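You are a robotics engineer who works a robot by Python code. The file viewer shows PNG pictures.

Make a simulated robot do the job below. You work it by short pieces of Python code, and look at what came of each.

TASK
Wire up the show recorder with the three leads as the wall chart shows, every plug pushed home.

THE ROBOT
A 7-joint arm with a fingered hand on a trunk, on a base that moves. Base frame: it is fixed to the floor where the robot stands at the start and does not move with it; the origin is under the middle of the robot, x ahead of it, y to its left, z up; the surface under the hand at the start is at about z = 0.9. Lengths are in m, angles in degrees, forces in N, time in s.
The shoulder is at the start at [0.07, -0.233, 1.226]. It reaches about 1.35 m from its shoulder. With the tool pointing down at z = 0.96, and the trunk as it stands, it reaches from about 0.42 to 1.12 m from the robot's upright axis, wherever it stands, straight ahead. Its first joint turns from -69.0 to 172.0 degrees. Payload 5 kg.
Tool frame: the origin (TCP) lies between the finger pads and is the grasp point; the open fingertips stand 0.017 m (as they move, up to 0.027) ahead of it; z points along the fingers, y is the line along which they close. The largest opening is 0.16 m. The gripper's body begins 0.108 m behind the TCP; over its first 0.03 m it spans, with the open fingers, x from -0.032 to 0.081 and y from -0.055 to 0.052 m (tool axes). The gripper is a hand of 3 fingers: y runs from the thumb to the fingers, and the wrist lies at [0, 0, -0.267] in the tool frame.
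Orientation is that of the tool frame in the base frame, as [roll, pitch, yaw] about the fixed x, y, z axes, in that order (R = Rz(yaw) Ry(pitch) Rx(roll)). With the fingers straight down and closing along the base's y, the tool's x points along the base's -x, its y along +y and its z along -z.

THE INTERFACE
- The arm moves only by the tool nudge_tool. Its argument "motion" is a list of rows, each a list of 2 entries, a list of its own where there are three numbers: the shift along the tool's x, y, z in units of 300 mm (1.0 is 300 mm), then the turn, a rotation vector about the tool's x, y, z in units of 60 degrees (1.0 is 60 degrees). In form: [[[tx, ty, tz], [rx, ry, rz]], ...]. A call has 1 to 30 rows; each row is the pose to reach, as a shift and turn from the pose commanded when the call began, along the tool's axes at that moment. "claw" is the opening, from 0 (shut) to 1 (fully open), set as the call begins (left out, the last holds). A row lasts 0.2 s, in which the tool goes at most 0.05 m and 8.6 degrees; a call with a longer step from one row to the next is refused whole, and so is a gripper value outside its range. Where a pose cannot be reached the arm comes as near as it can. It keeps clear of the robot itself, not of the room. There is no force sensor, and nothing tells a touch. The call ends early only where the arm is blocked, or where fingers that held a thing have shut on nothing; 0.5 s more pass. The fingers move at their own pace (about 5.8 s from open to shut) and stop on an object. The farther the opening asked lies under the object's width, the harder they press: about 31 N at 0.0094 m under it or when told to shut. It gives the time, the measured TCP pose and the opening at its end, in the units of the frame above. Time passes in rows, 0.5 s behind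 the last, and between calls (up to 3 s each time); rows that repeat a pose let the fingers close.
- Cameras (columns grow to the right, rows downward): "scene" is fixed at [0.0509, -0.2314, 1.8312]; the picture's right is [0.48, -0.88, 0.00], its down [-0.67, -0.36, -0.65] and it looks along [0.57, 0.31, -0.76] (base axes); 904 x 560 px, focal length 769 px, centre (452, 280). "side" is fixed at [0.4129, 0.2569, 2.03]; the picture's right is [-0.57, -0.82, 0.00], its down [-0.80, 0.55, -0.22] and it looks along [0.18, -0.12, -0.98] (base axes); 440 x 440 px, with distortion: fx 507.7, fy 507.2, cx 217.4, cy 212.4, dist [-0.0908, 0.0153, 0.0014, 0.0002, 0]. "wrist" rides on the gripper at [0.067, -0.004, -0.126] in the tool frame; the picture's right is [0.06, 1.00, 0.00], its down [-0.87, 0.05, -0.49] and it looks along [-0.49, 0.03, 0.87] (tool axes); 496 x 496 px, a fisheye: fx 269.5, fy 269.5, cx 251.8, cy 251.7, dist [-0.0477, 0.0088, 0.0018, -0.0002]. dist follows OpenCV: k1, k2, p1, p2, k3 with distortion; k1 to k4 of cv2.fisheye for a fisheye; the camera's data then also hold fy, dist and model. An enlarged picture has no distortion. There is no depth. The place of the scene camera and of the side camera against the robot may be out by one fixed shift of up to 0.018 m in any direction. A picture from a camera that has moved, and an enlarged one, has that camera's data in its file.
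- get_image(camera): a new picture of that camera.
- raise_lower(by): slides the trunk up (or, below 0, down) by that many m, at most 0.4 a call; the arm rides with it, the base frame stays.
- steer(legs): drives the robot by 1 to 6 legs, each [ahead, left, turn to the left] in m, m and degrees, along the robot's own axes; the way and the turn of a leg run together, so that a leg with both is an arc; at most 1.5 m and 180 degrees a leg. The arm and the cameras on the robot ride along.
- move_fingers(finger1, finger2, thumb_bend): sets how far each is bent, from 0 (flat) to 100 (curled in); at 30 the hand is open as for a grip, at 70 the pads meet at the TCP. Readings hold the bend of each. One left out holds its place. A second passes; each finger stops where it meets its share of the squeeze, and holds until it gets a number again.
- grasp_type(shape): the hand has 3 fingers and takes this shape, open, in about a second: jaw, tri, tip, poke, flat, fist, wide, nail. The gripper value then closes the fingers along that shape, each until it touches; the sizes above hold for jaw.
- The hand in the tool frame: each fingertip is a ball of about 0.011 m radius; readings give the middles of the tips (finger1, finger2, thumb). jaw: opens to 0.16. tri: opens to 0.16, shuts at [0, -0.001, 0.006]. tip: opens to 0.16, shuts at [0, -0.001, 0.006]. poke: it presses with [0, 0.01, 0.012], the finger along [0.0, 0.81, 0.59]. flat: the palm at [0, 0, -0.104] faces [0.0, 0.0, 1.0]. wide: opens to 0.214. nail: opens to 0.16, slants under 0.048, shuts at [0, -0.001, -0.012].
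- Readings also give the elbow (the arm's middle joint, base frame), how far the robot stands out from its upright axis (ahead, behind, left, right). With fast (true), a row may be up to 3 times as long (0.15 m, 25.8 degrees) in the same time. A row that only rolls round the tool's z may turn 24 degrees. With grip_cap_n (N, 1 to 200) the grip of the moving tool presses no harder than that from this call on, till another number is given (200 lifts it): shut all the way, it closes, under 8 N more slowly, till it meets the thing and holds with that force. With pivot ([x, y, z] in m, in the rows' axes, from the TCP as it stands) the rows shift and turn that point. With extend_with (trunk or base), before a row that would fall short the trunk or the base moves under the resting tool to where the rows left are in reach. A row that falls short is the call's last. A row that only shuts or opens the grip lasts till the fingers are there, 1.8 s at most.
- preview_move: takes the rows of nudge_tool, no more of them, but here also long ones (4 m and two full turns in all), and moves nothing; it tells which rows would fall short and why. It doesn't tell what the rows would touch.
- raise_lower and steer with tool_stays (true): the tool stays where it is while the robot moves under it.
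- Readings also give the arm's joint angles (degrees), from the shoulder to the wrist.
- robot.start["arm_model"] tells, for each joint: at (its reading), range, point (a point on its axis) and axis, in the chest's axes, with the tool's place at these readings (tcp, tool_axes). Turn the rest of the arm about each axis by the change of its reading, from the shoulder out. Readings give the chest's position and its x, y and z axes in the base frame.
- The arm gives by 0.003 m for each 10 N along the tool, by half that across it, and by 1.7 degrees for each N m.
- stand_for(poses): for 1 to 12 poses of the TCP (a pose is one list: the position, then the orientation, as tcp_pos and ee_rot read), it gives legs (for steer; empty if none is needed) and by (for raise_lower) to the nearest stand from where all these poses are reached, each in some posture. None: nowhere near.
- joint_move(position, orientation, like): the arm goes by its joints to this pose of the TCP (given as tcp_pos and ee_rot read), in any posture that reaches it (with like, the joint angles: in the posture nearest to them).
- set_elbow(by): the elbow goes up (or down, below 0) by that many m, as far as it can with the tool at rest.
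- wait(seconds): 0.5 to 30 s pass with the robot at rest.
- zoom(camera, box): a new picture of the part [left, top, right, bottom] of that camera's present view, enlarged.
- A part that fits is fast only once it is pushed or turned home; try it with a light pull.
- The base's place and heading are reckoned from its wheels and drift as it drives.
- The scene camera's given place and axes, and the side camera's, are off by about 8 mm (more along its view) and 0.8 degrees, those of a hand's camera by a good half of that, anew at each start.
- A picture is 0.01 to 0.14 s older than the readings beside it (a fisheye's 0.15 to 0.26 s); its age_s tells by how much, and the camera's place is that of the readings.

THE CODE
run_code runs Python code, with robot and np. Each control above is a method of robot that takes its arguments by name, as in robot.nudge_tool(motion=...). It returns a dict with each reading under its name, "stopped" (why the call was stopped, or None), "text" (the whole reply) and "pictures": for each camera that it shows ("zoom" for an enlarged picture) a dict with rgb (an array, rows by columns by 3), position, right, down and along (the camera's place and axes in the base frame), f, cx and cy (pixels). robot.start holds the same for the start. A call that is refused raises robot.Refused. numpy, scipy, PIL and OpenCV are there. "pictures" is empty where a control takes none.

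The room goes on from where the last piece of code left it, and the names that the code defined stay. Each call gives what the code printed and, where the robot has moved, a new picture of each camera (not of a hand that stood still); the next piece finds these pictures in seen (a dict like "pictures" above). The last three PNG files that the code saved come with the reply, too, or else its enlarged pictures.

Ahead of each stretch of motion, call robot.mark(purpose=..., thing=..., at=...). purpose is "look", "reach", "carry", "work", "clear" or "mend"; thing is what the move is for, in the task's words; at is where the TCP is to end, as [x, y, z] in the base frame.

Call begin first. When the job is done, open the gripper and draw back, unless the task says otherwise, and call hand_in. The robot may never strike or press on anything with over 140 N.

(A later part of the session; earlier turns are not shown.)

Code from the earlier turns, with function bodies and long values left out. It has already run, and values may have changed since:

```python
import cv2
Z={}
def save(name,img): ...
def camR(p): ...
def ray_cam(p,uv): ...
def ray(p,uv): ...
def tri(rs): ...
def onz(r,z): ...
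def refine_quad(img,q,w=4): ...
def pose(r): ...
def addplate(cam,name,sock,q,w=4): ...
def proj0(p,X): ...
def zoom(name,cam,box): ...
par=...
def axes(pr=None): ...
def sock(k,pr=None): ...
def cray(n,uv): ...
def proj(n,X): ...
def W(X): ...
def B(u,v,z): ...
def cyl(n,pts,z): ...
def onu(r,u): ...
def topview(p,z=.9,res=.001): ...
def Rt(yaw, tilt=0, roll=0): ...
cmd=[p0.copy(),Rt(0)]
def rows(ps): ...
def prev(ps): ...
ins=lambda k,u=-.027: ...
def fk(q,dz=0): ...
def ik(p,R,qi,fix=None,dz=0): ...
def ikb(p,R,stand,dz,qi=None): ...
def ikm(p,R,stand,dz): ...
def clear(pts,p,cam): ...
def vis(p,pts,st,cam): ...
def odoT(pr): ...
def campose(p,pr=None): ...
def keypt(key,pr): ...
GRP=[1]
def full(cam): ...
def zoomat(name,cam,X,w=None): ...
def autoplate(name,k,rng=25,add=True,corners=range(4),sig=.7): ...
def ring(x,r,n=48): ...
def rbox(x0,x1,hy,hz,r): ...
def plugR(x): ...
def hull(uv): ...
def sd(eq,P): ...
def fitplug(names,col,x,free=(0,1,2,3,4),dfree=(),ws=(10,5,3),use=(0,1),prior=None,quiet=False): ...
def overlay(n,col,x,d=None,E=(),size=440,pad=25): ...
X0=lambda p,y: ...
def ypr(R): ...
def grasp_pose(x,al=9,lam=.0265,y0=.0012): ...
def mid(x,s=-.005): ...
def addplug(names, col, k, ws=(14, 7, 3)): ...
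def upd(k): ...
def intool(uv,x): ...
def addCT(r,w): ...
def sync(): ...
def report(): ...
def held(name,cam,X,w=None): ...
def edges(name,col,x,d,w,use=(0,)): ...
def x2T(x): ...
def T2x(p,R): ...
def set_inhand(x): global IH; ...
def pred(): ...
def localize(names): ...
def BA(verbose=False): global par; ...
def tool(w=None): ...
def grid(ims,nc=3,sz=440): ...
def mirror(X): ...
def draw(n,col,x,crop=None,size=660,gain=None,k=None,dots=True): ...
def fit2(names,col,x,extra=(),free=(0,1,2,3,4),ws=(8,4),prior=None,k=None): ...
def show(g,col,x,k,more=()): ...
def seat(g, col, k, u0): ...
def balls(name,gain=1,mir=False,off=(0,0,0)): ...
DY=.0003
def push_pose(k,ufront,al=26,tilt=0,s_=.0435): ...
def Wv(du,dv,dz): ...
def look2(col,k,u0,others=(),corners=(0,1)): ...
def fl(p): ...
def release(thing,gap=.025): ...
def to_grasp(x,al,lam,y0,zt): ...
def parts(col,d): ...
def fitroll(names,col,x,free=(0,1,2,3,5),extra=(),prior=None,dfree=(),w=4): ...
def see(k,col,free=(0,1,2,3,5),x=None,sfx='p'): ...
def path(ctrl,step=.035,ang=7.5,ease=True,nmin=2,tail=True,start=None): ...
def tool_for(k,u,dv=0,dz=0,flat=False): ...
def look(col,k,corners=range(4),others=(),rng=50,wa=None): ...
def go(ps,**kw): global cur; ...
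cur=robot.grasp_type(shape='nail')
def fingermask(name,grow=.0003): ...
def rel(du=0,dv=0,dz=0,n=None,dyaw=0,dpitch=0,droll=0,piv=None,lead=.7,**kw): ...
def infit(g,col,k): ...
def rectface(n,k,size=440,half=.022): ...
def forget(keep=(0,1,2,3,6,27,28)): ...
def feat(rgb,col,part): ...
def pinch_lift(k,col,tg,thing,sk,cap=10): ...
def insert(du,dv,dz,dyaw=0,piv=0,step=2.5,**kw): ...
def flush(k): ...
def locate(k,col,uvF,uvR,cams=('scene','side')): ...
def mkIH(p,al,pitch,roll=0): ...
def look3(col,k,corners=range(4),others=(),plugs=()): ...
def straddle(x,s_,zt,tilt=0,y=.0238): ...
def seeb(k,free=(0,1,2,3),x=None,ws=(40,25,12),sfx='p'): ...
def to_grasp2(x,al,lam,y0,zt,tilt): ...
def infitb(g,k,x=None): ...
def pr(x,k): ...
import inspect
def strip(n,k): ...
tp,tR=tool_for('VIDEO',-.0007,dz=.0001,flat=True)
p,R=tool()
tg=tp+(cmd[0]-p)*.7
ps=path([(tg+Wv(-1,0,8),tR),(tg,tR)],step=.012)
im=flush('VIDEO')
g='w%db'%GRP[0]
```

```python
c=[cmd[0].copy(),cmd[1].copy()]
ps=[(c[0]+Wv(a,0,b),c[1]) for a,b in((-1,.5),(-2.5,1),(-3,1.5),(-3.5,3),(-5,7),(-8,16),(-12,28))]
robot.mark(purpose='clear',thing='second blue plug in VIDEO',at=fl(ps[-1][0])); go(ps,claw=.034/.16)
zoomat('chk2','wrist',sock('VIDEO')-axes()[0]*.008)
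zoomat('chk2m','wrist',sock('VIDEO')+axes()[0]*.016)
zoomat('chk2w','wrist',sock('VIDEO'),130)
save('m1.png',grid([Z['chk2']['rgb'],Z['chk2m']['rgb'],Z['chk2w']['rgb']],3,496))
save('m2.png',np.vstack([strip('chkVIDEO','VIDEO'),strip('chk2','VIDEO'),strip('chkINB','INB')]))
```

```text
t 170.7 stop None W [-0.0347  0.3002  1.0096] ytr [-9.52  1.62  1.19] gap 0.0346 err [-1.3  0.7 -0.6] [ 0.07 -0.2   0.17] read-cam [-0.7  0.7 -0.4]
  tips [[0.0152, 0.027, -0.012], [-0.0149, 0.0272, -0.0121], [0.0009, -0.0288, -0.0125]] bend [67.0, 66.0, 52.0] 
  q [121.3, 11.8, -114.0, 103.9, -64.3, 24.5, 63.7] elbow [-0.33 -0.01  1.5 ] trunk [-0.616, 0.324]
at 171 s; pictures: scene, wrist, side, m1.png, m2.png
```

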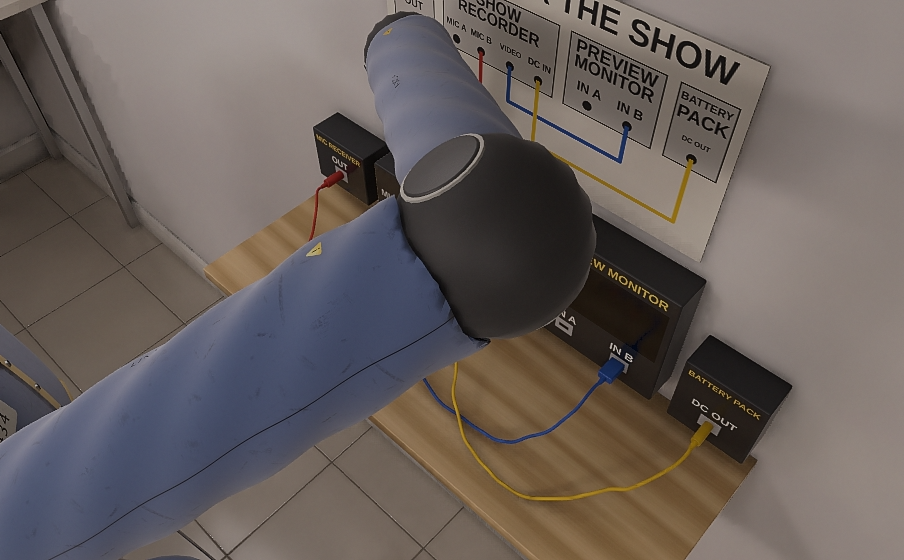

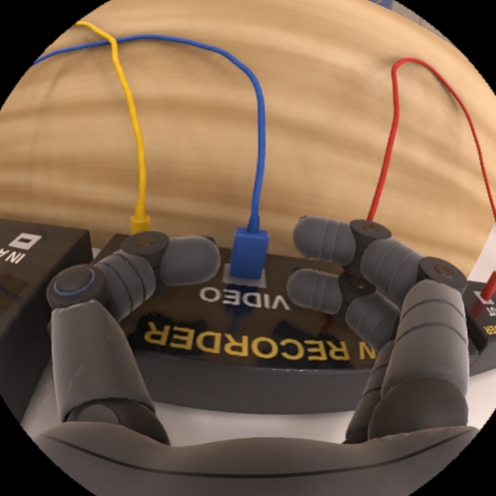

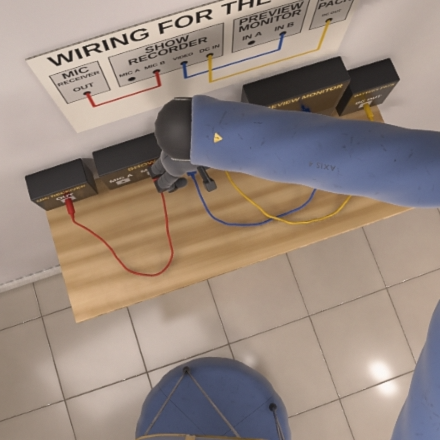

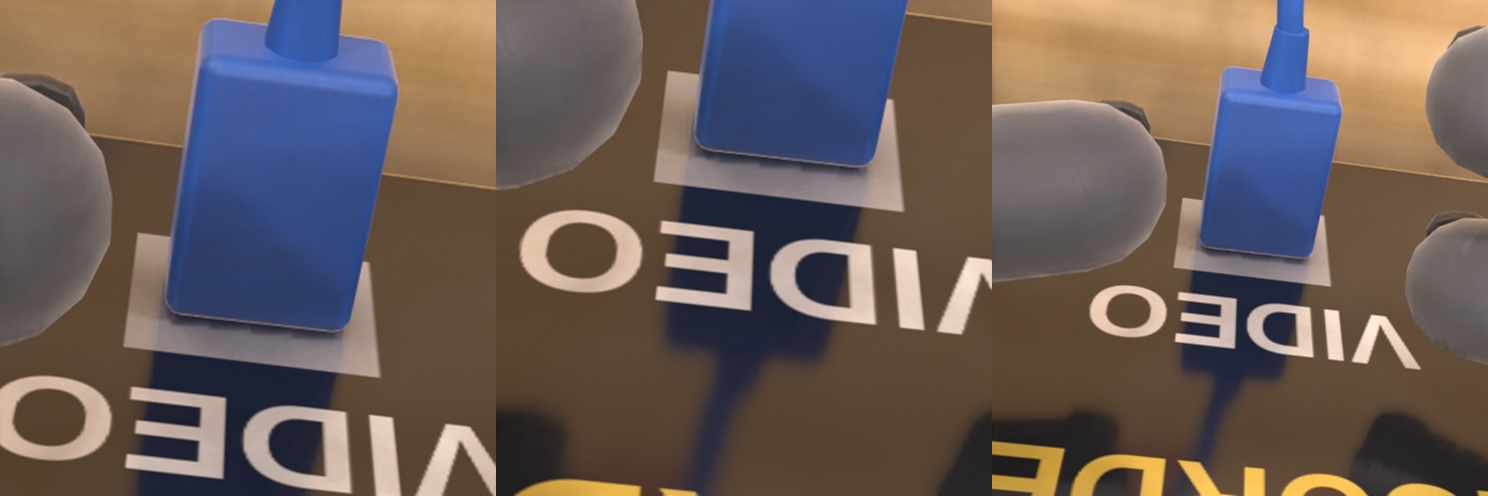

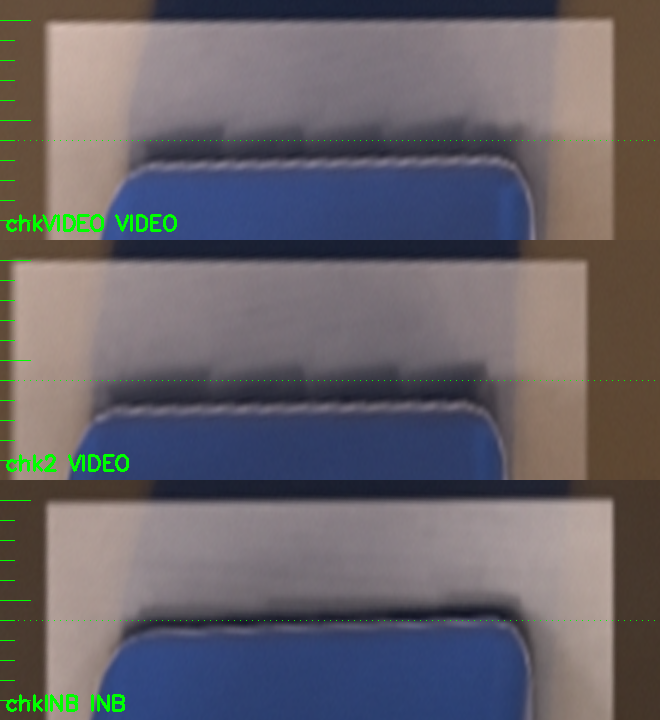

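```python
seq=['w8b','w9b','w10b','w11b','w12b','w13b','w14b']
ims=[]
for n in seq:
    a=rectface(n,'OUT',440,.018).copy(); cv2.putText(a,n,(5,25),0,.7,(0,255,0),2); ims.append(a); c=W(campose(Z[n])[0])-W(sock('OUT')); print(n,c,'k',-c[2]/c[0])
ims.append(rectface('fsOUT','OUT',440,.018))
save('m1.png',grid(ims,4,370))
save('m2.png',grid([Z[n]['rgb'] for n in ('w9b','w10b','w10a','w11b')],4,370))
autoplate('chk2m','VIDEO',40); autoplate('chk2','VIDEO',40); localize([])
ims=[]
for gap,dz,pit in ((0,-.3,0),(.7,-.3,0),(.2,-.8,-1.5)):
    x0=np.r_[sock('VIDEO')+Wv(-gap,0,dz),par['wall'][0]+.01,np.radians(pit),0]
    ims.append((draw('chk2','blue',x0),draw('chk2m','blue',x0,gain=(10,130))))
save('m3.png',grid([a for a,b in ims]+[b for a,b in ims],3,496))
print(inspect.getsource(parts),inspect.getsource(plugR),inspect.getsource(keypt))
```

```text
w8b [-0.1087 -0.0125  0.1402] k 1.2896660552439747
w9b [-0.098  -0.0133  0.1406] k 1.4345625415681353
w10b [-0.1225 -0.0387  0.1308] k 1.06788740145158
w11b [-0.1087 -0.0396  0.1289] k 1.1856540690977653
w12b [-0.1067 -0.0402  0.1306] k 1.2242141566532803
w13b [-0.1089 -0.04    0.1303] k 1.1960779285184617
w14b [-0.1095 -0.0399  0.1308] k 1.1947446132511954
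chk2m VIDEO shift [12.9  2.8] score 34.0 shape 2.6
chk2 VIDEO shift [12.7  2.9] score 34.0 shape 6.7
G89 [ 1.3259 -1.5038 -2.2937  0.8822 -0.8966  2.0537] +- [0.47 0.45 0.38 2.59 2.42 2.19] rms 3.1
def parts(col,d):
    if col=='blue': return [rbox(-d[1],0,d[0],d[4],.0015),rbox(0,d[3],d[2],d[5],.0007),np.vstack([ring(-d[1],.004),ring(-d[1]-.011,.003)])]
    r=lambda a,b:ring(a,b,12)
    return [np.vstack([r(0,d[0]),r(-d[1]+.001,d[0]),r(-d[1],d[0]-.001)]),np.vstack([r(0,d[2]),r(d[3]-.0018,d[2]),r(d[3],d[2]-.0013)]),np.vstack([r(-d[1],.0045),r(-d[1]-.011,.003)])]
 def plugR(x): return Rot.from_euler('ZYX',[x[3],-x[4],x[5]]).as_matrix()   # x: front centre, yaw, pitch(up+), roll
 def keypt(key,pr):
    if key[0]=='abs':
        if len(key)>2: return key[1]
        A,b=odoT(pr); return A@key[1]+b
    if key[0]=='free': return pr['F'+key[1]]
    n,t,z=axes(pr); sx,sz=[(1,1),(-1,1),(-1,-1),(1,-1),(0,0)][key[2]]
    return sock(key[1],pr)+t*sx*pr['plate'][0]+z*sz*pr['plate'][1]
at 171 s; pictures: m1.png, m2.png, m3.png
```

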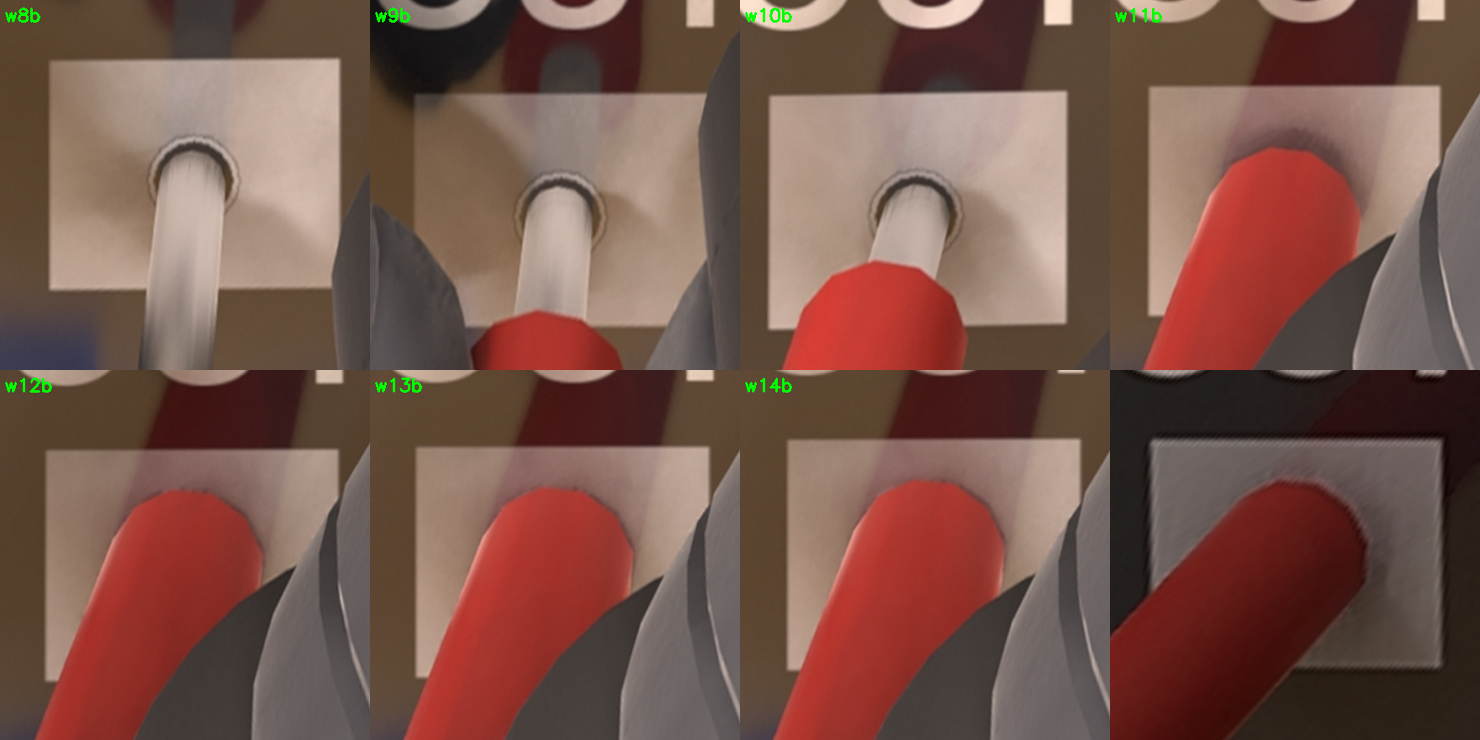

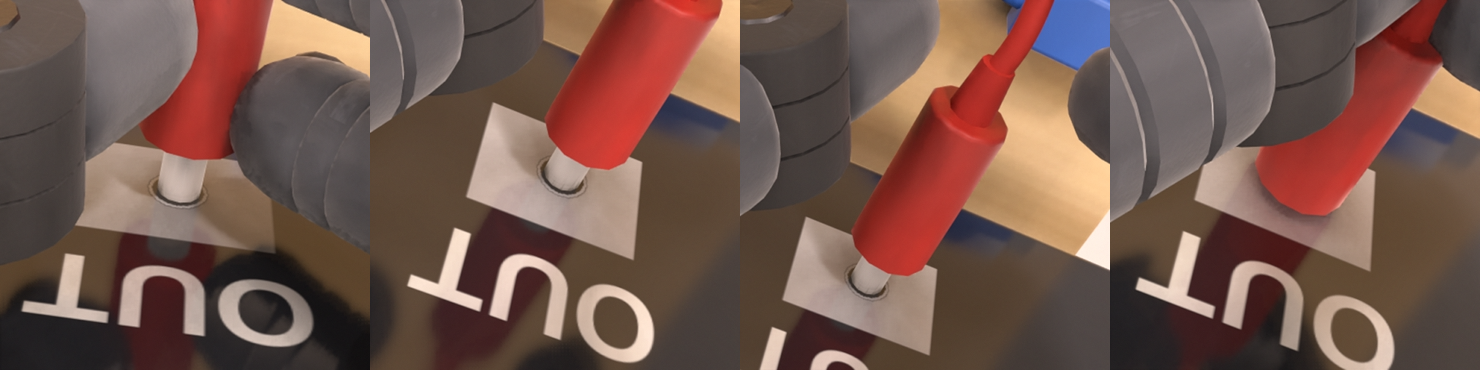

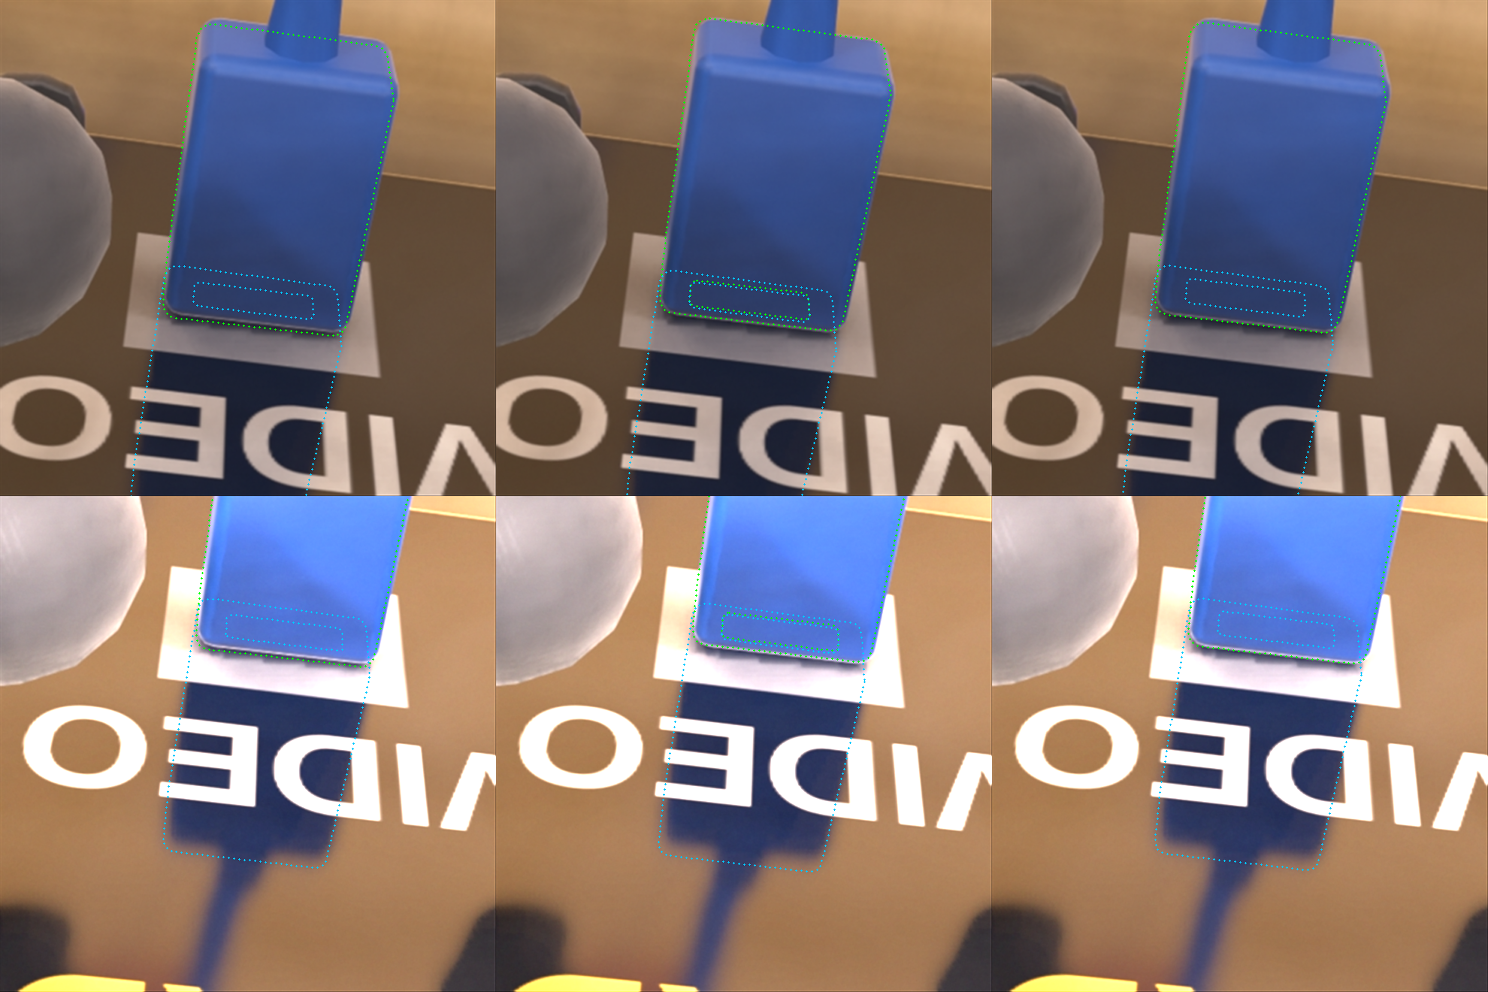

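```python
print(DY)
p,R=tool(); tR=Rt(-8,2,0)
f2=np.array([-.015,.0135+DY,-.0118])
F=sock('VIDEO')+Wv(-45,14.0,-.5)
tp=F-tR@f2; tg=tp+Wv(0,1.0,1.3)
print(W(p),W(cmd[0]),'->',W(tp),W(tg))
robot.mark(purpose='mend',thing='second blue plug in VIDEO (stands proud)',at=fl(tg))
ps=path([(tg+Wv(0,0,28),tR),(tg,tR)],step=.016); print(len(ps))
go(ps,claw=.022/.16)
g='w%d'%GRP[0]; held(g+'b','wrist',sock('VIDEO')-axes()[0]*.004); autoplate(g+'b','VIDEO',50); localize([])
held(g+'a','wrist',sock('VIDEO')-axes()[0]*.04,130)
p,R=tool(); print('tool',W(p),ypr(R))
for t_ in np.array(cur['fingertips'])+[0,DY,0]: print(((W(p+R@t_)-W(sock('VIDEO')))*1000).round(1))
save('m1.png',grid([Z[g+'a']['rgb'],rectface(g+'b','VIDEO')],2,496))
```

```text
0.0003
[-0.0331  0.299   1.0073] [-0.0334  0.2995  1.0103] -> [-0.0576  0.2973  0.9708] [-0.0576  0.2983  0.9721]
8
t 172.5 stop None W [-0.0579  0.2979  0.9701] ytr [-8.23  2.   -0.04] gap 0.0218 err [-0.2 -0.4 -2. ] [-0.23  0.   -0.04] read-cam [1.  0.7 0.8]
  tips [[0.0153, 0.0209, -0.0115], [-0.015, 0.0225, -0.0109], [-0.0001, -0.0227, -0.0132]] bend [70.0, 70.0, 55.0] 
  q [119.8, 12.3, -115.1, 108.2, -63.1, 20.0, 65.3] elbow [-0.32 -0.02  1.49] trunk [-0.616, 0.324]
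w90b VIDEO shift [  2.8 -10.5] score 37.0 shape 1.0
G90 [ 0.4189 -0.3067 -0.2348 -6.0173 -0.6144 -0.8366] +- [0.8  0.49 0.82 6.05 2.65 2.76] rms 1.18
tool [-0.0566  0.2978  0.9703] [-8.2097  2.3523 -0.0785]
[-75.   17.9  -2.5]
[-45.1  23.4  -1.8]
[-54.2 -23.4  -0.1]
at 173 s; pictures: scene, wrist, side, m1.png
```

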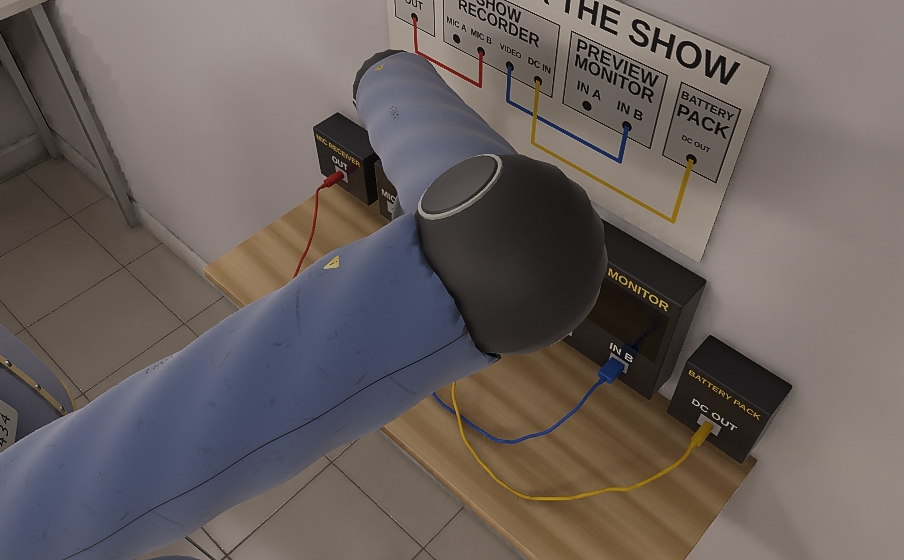

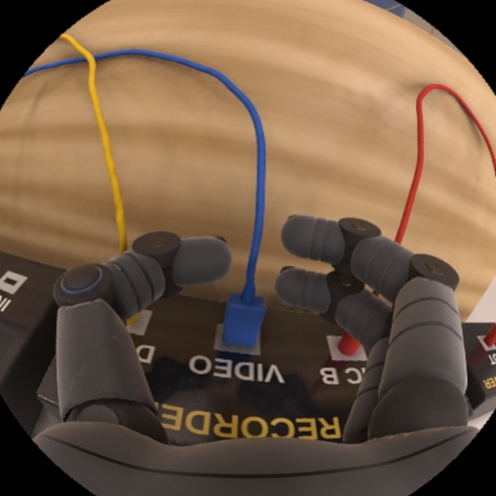

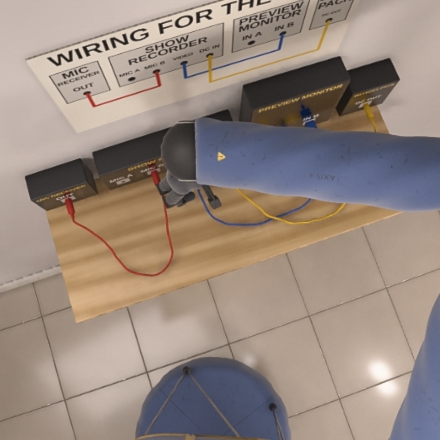

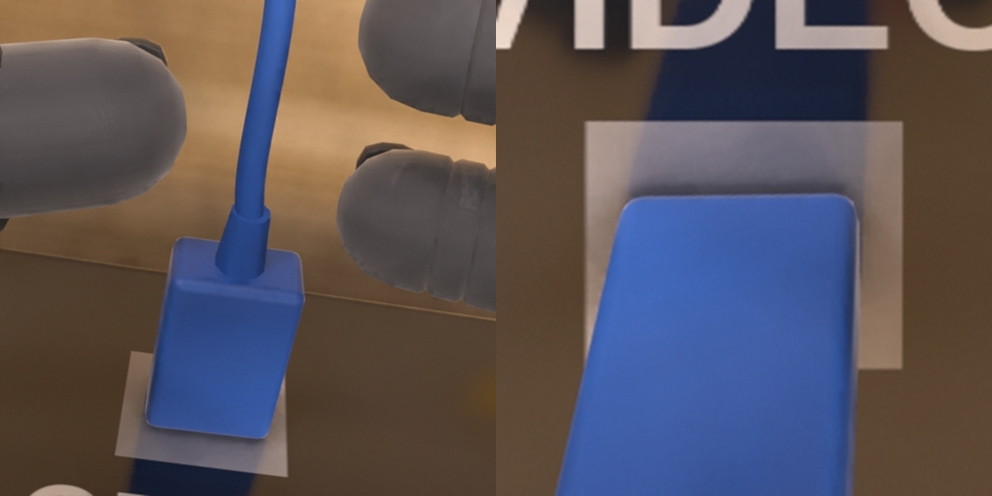

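```python
go([(cmd[0]+Wv(1,0,.6),cmd[1])]*5,claw=0,grip_cap_n=14)
def st():
    g='w%d'%GRP[0]; held(g+'b','wrist',sock('VIDEO')-axes()[0]*.004); autoplate(g+'b','VIDEO',50); localize([])
    held(g+'a','wrist',sock('VIDEO')-axes()[0]*.04,130)
    p,R=tool(); print('tool',W(p),ypr(R),'cmd',W(cmd[0]),'chest',cur['chest axes'][2])
    for t_ in np.array(cur['fingertips'])+[0,DY,0]: print(((W(p+R@t_)-W(sock('VIDEO')))*1000).round(1))
    save('m1.png',np.hstack([cv2.resize(Z[g+'a']['rgb'],(480,480)),np.vstack([strip('w90b','VIDEO'),strip(g+'b','VIDEO')])]))
st()
```

```text
t 174.0 stop None W [-0.0559  0.2974  0.9727] ytr [-8.2  2.  -0.1] gap 0.0001 err [ 0.7 -0.8 -0. ] [-0.2 -0.  -0.1] read-cam [-0.9 -0.3 -0.9]
  tips [[0.0154, 0.0063, -0.0106], [-0.0152, 0.0117, -0.0112], [-0.0002, -0.0097, -0.0122]] bend [75.0, 73.0, 63.0] 
  q [119.8, 12.2, -115.1, 108.0, -63.2, 20.2, 65.2] elbow [-0.32 -0.02  1.49] trunk [-0.616, 0.324]
w91b VIDEO shift [3.  3.2] score 37.0 shape 0.8
G91 [-0.2486 -0.2934 -0.3326 -0.2467 -0.4802 -0.7749] +- [0.48 0.46 0.39 2.61 2.48 2.24] rms 0.33
tool [-0.056   0.297   0.9724] [-8.1757  2.0166 -0.1452] cmd [-0.0566  0.2983  0.9727] chest [0.0025, -0.0045, 1.0]
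[-72.5   2.7  -1.2]
[-42.9  12.    0.4]
[-55.  -11.2   1. ]
at 174 s; pictures: scene, wrist, side, m1.png
```

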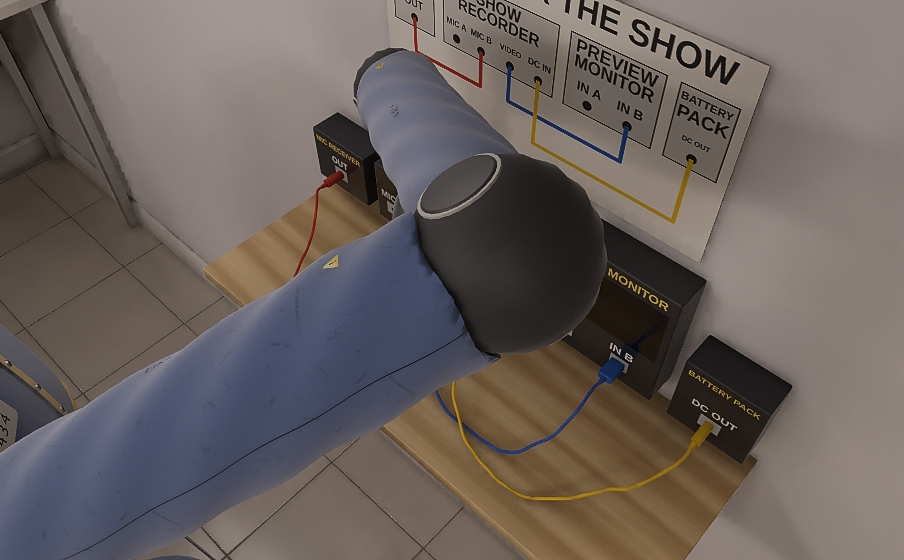

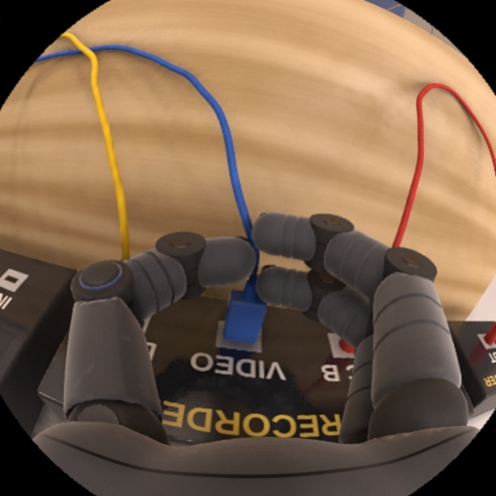

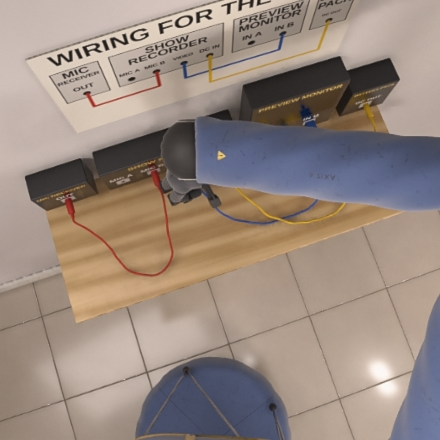

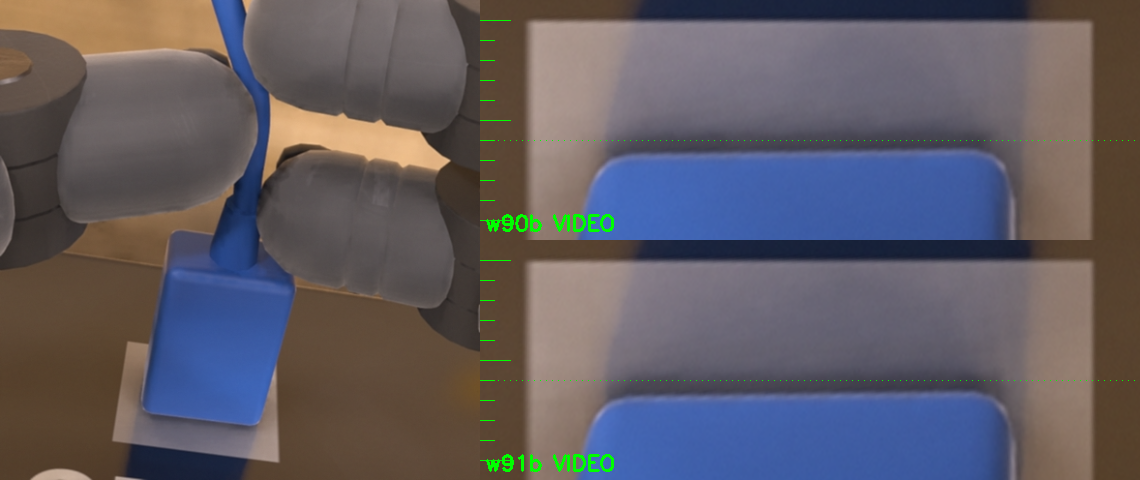

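```python
robot.mark(purpose='work',thing='second blue plug home in VIDEO',at=fl(cmd[0]+Wv(2,0,0)))
rel(10,-.8,0,n=6)
st()
```

```text
t 175.4 stop None W [-0.0526  0.2998  0.9731] ytr [-7.52  1.96  0.02] gap 0.0001 err [-6.   2.3  0.4] [ 0.48 -0.04  0.02] read-cam [-0.3 -0.1 -1.6]
  tips [[0.0154, 0.0062, -0.0128], [-0.0149, 0.0089, -0.0122], [0.0004, -0.0107, -0.0124]] bend [76.0, 75.0, 84.0] 
  q [120.0, 11.7, -115.8, 107.2, -62.4, 20.6, 64.3] elbow [-0.32 -0.01  1.49] trunk [-0.616, 0.324]
w92b VIDEO shift [14.6 15.5] score 35.0 shape 1.9
G92 [-0.6025 -1.3409 -1.1393  2.3363 -1.4207  1.4832] +- [0.56 0.52 0.49 3.44 2.85 2.65] rms 1.5
tool [-0.053   0.2981  0.9718] [-7.6386  1.8318 -0.0165] cmd [-0.0466  0.2975  0.9727] chest [0.0007, -0.0035, 1.0]
[-69.6   3.5   0.5]
[-40.   10.4   0.9]
[-52.4 -11.2   0.6]
at 175 s; pictures: scene, wrist, side, m1.png
```

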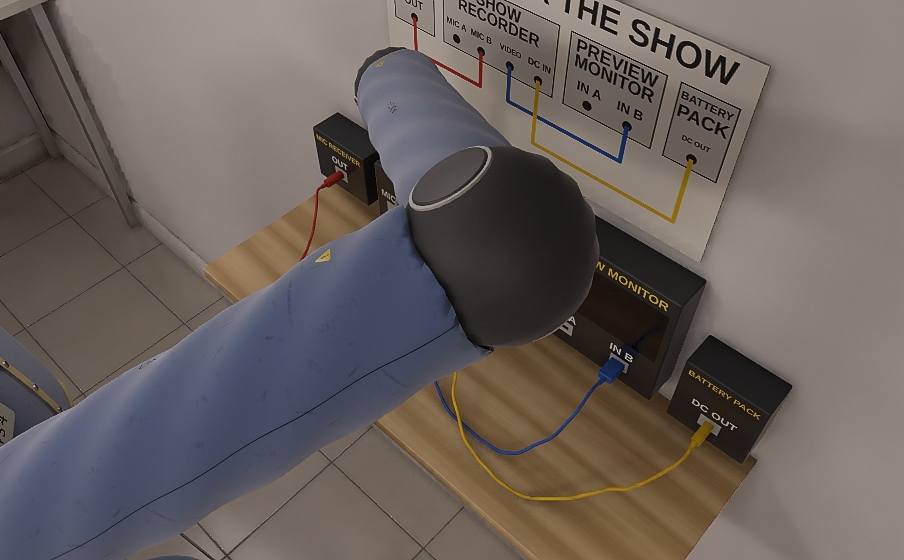

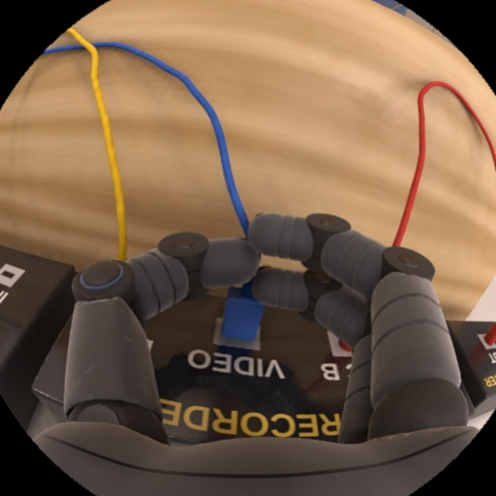

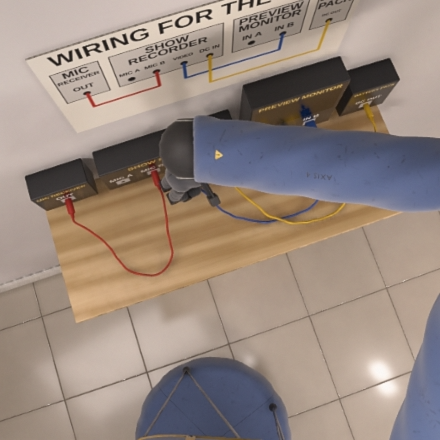

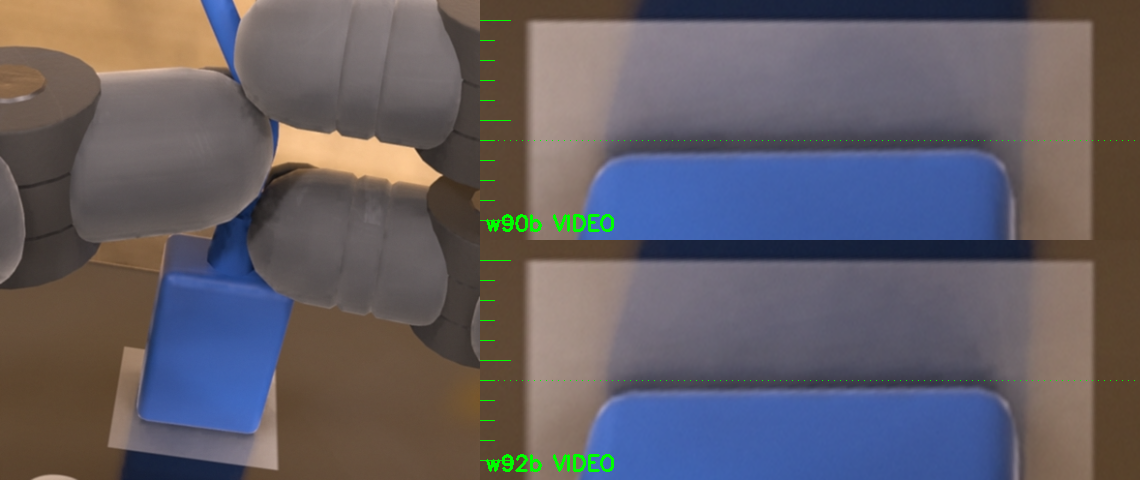

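```python
robot.mark(purpose='work',thing='second blue plug home in VIDEO',at=fl(tool()[0]+Wv(1,0,0)))
rel(4,0,0,n=3)
st()
save('m2.png',np.vstack([strip(n,'VIDEO') for n in ('w91b','w92b','w93b')]))
```

```text
t 176.5 stop None W [-0.0525  0.2991  0.9713] ytr [-7.36  2.1  -0.13] gap 0.0001 err [-9.9  1.7 -1.4] [ 0.64  0.1  -0.13] read-cam [-0.8  0.1  1.1]
  tips [[0.0154, 0.0062, -0.0128], [-0.0153, 0.0095, -0.0123], [0.0004, -0.0107, -0.0124]] bend [76.0, 75.0, 84.0] 
  q [119.9, 11.6, -115.9, 106.9, -62.4, 20.5, 63.8] elbow [-0.32 -0.01  1.49] trunk [-0.616, 0.324]
w93b VIDEO shift [10.9 -6.1] score 36.0 shape 0.8
G93 [ 0.564  -1.2002  0.1206 -0.8034 -0.4273  0.0738] +- [0.47 0.45 0.38 2.68 2.49 2.13] rms 0.25
tool [-0.0516  0.2981  0.9715] [-7.378   2.1498 -0.1491] cmd [-0.0426  0.2975  0.9727] chest [-0.0006, -0.003, 1.0]
[-68.2   3.4   0.1]
[-38.3  11.1   0.7]
[-50.9 -11.2   0.3]
at 176 s; pictures: scene, wrist, side, m1.png, m2.png
```

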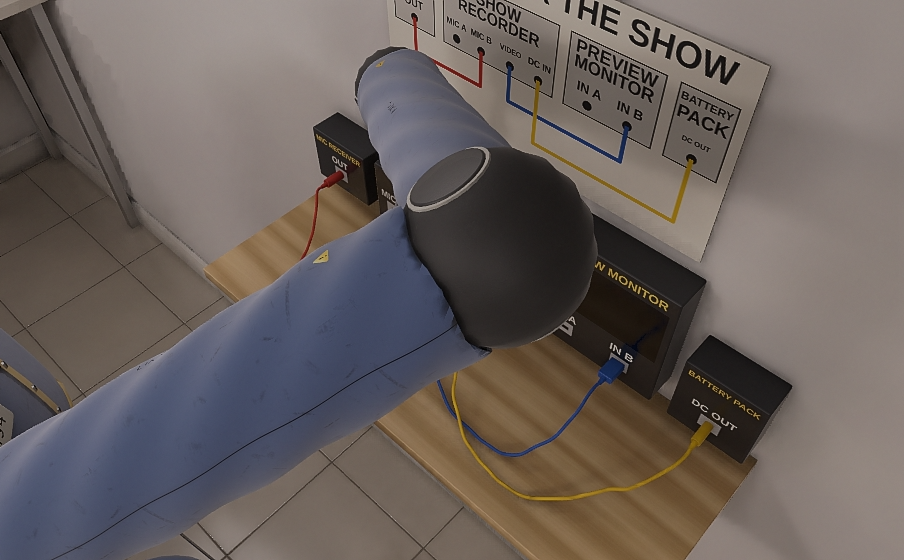

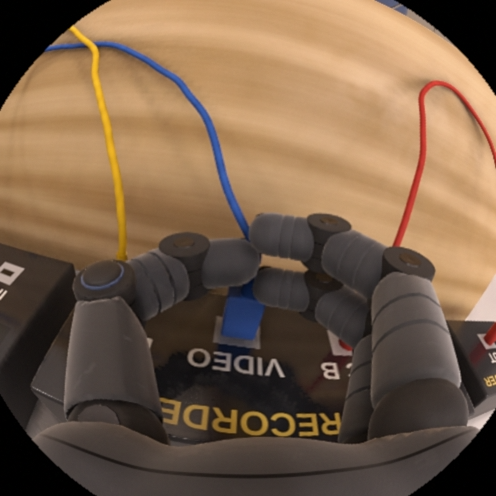

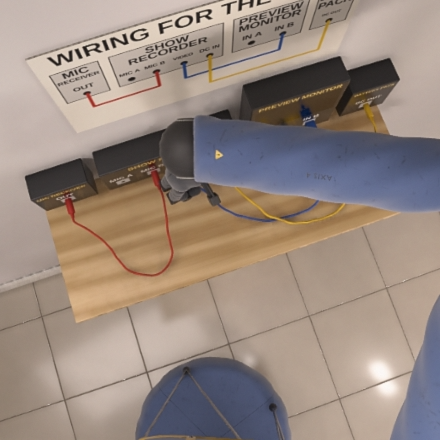

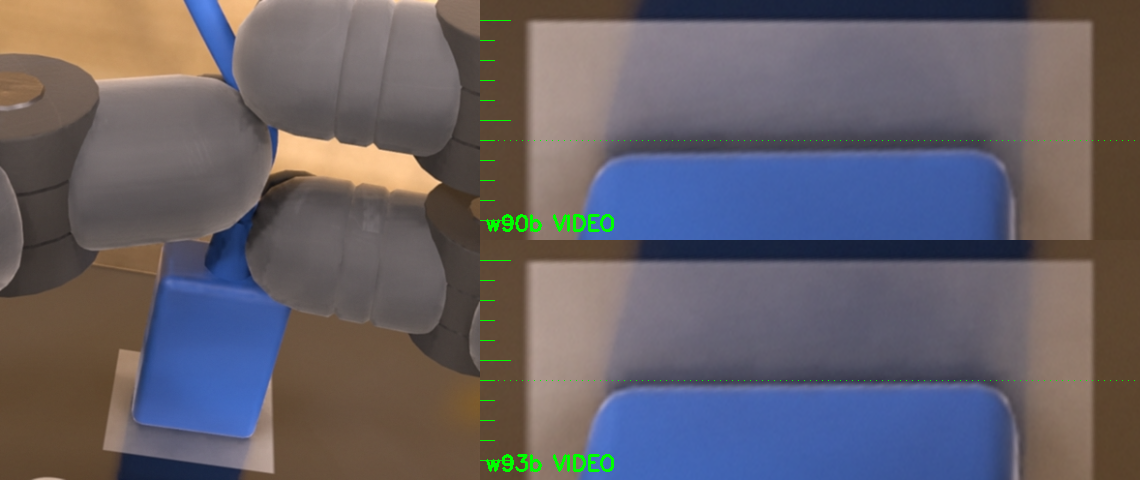

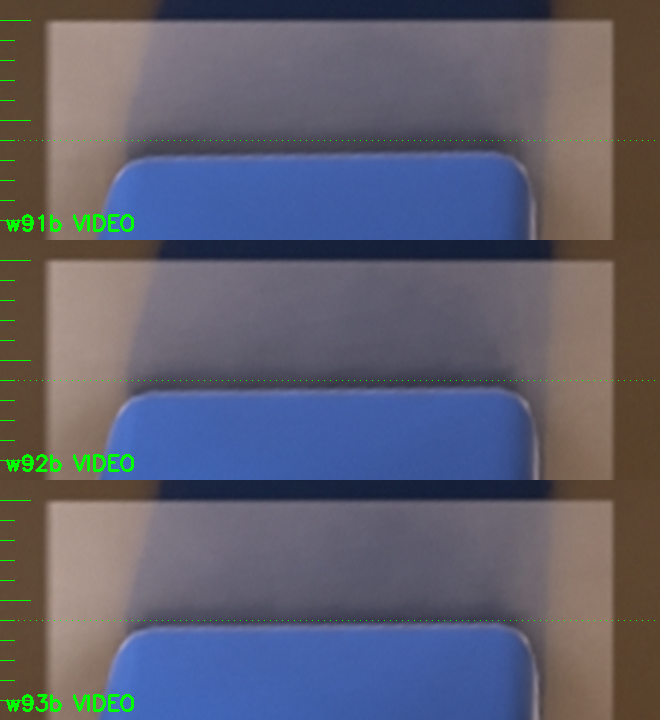

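```python
robot.mark(purpose='work',thing='second blue plug in VIDEO (light pull)',at=fl(cmd[0]+Wv(-14.5,0,0)))
rel(-14.5,.6,0,n=5)
st()
save('m2.png',np.vstack([strip(n,'VIDEO') for n in ('w91b','w93b','w94b')]))
```

```text
t 177.6 stop None W [-0.0568  0.2986  0.9716] ytr [-7.93  1.83 -0.02] gap 0.0001 err [ 0.3  0.5 -1.1] [ 0.07 -0.17 -0.02] read-cam [1.  0.  2.1]
  tips [[0.0154, 0.0062, -0.0128], [-0.0153, 0.0096, -0.0124], [0.0004, -0.0107, -0.0124]] bend [76.0, 75.0, 84.0] 
  q [120.0, 12.2, -115.4, 108.0, -62.7, 20.3, 65.0] elbow [-0.32 -0.01  1.49] trunk [-0.616, 0.324]
w94b VIDEO shift [ 11.5 -23.5] score 36.0 shape 6.6
G94 [ 1.8401 -1.3058  1.4158 -0.7874 -1.8945 -2.911 ] +- [0.55 0.6  0.52 3.08 3.12 3.21] rms 4.23
tool [-0.0546  0.2976  0.9731] [-7.8472  1.8884 -0.1924] cmd [-0.0571  0.2981  0.9727] chest [0.0029, -0.0043, 1.0]
[-71.1   3.1   1.7]
[-41.2  10.6   2.3]
[-54.  -11.7   1.9]
at 178 s; pictures: scene, wrist, side, m1.png, m2.png
```

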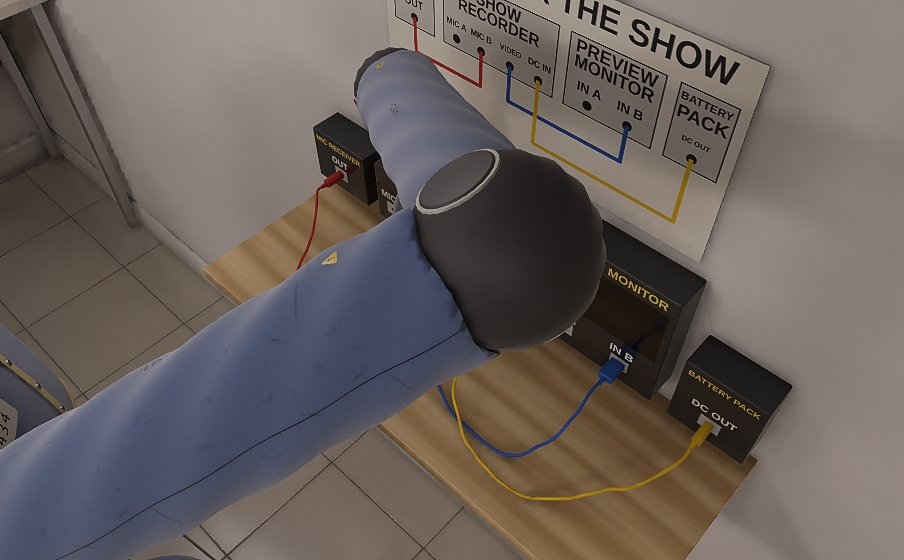

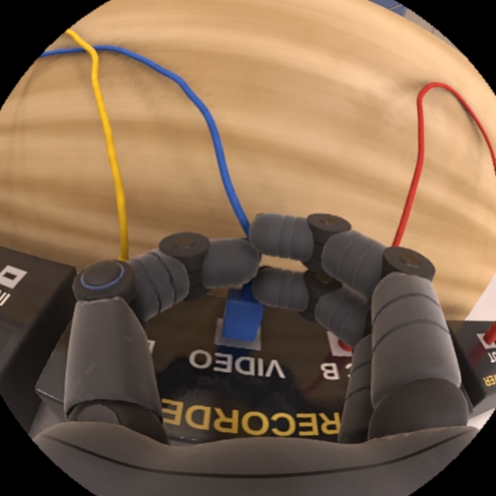

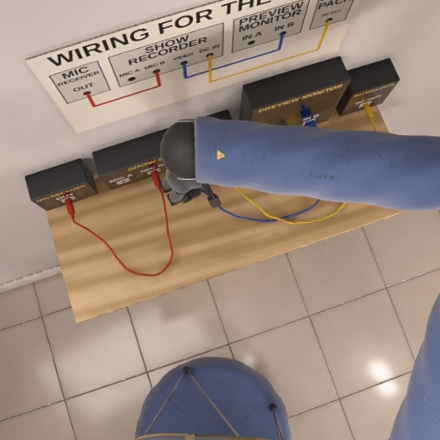

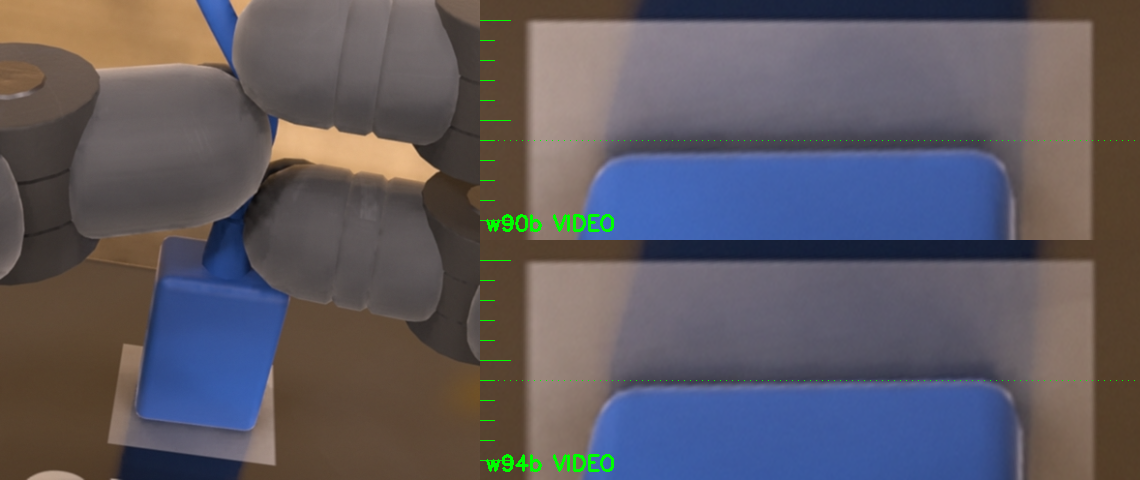

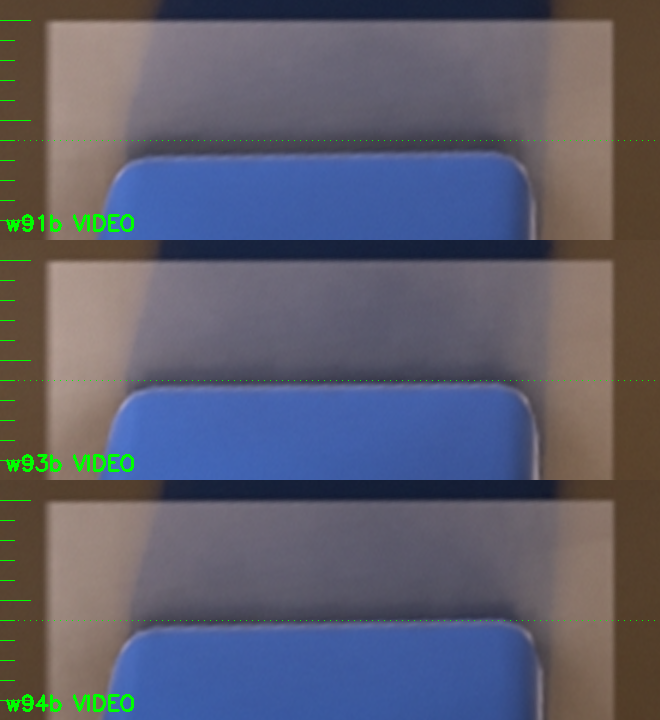

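```python
c=[cmd[0].copy(),cmd[1].copy()]
ps=[(c[0]+Wv(a,0,b),c[1]) for a,b in((1.2,0),(1.2,.2),(1,.5),(.5,1.2),(0,4),(-1,12),(-4,26),(-10,44))]
robot.mark(purpose='clear',thing='second blue plug in VIDEO',at=fl(ps[-1][0])); go(ps,claw=.028/.16)
zoomat('chk3','wrist',sock('VIDEO')-axes()[0]*.008); c_=W(campose(Z['chk3'])[0])-W(sock('VIDEO')); print('k',-c_[2]/c_[0])
save('m2.png',np.vstack([strip('w86b','VIDEO'),strip('chk3','VIDEO'),strip('chkINB','INB')]))
```

```text
t 179.7 stop None W [-0.0668  0.2978  1.0158] ytr [-8.06  1.98 -0.07] gap 0.0269 err [ 0.3 -0.2 -0.9] [-0.06 -0.02 -0.07] read-cam [ 0.3  0.8 -0.2]
  tips [[0.0152, 0.0256, -0.0124], [-0.0147, 0.0248, -0.0118], [0.0001, -0.026, -0.0132]] bend [68.0, 68.0, 53.0] 
  q [123.3, 13.2, -113.8, 108.9, -64.1, 23.7, 65.4] elbow [-0.34 -0.02  1.52] trunk [-0.616, 0.324]
k 1.104585386946312
at 180 s; pictures: scene, wrist, side, m2.png
```

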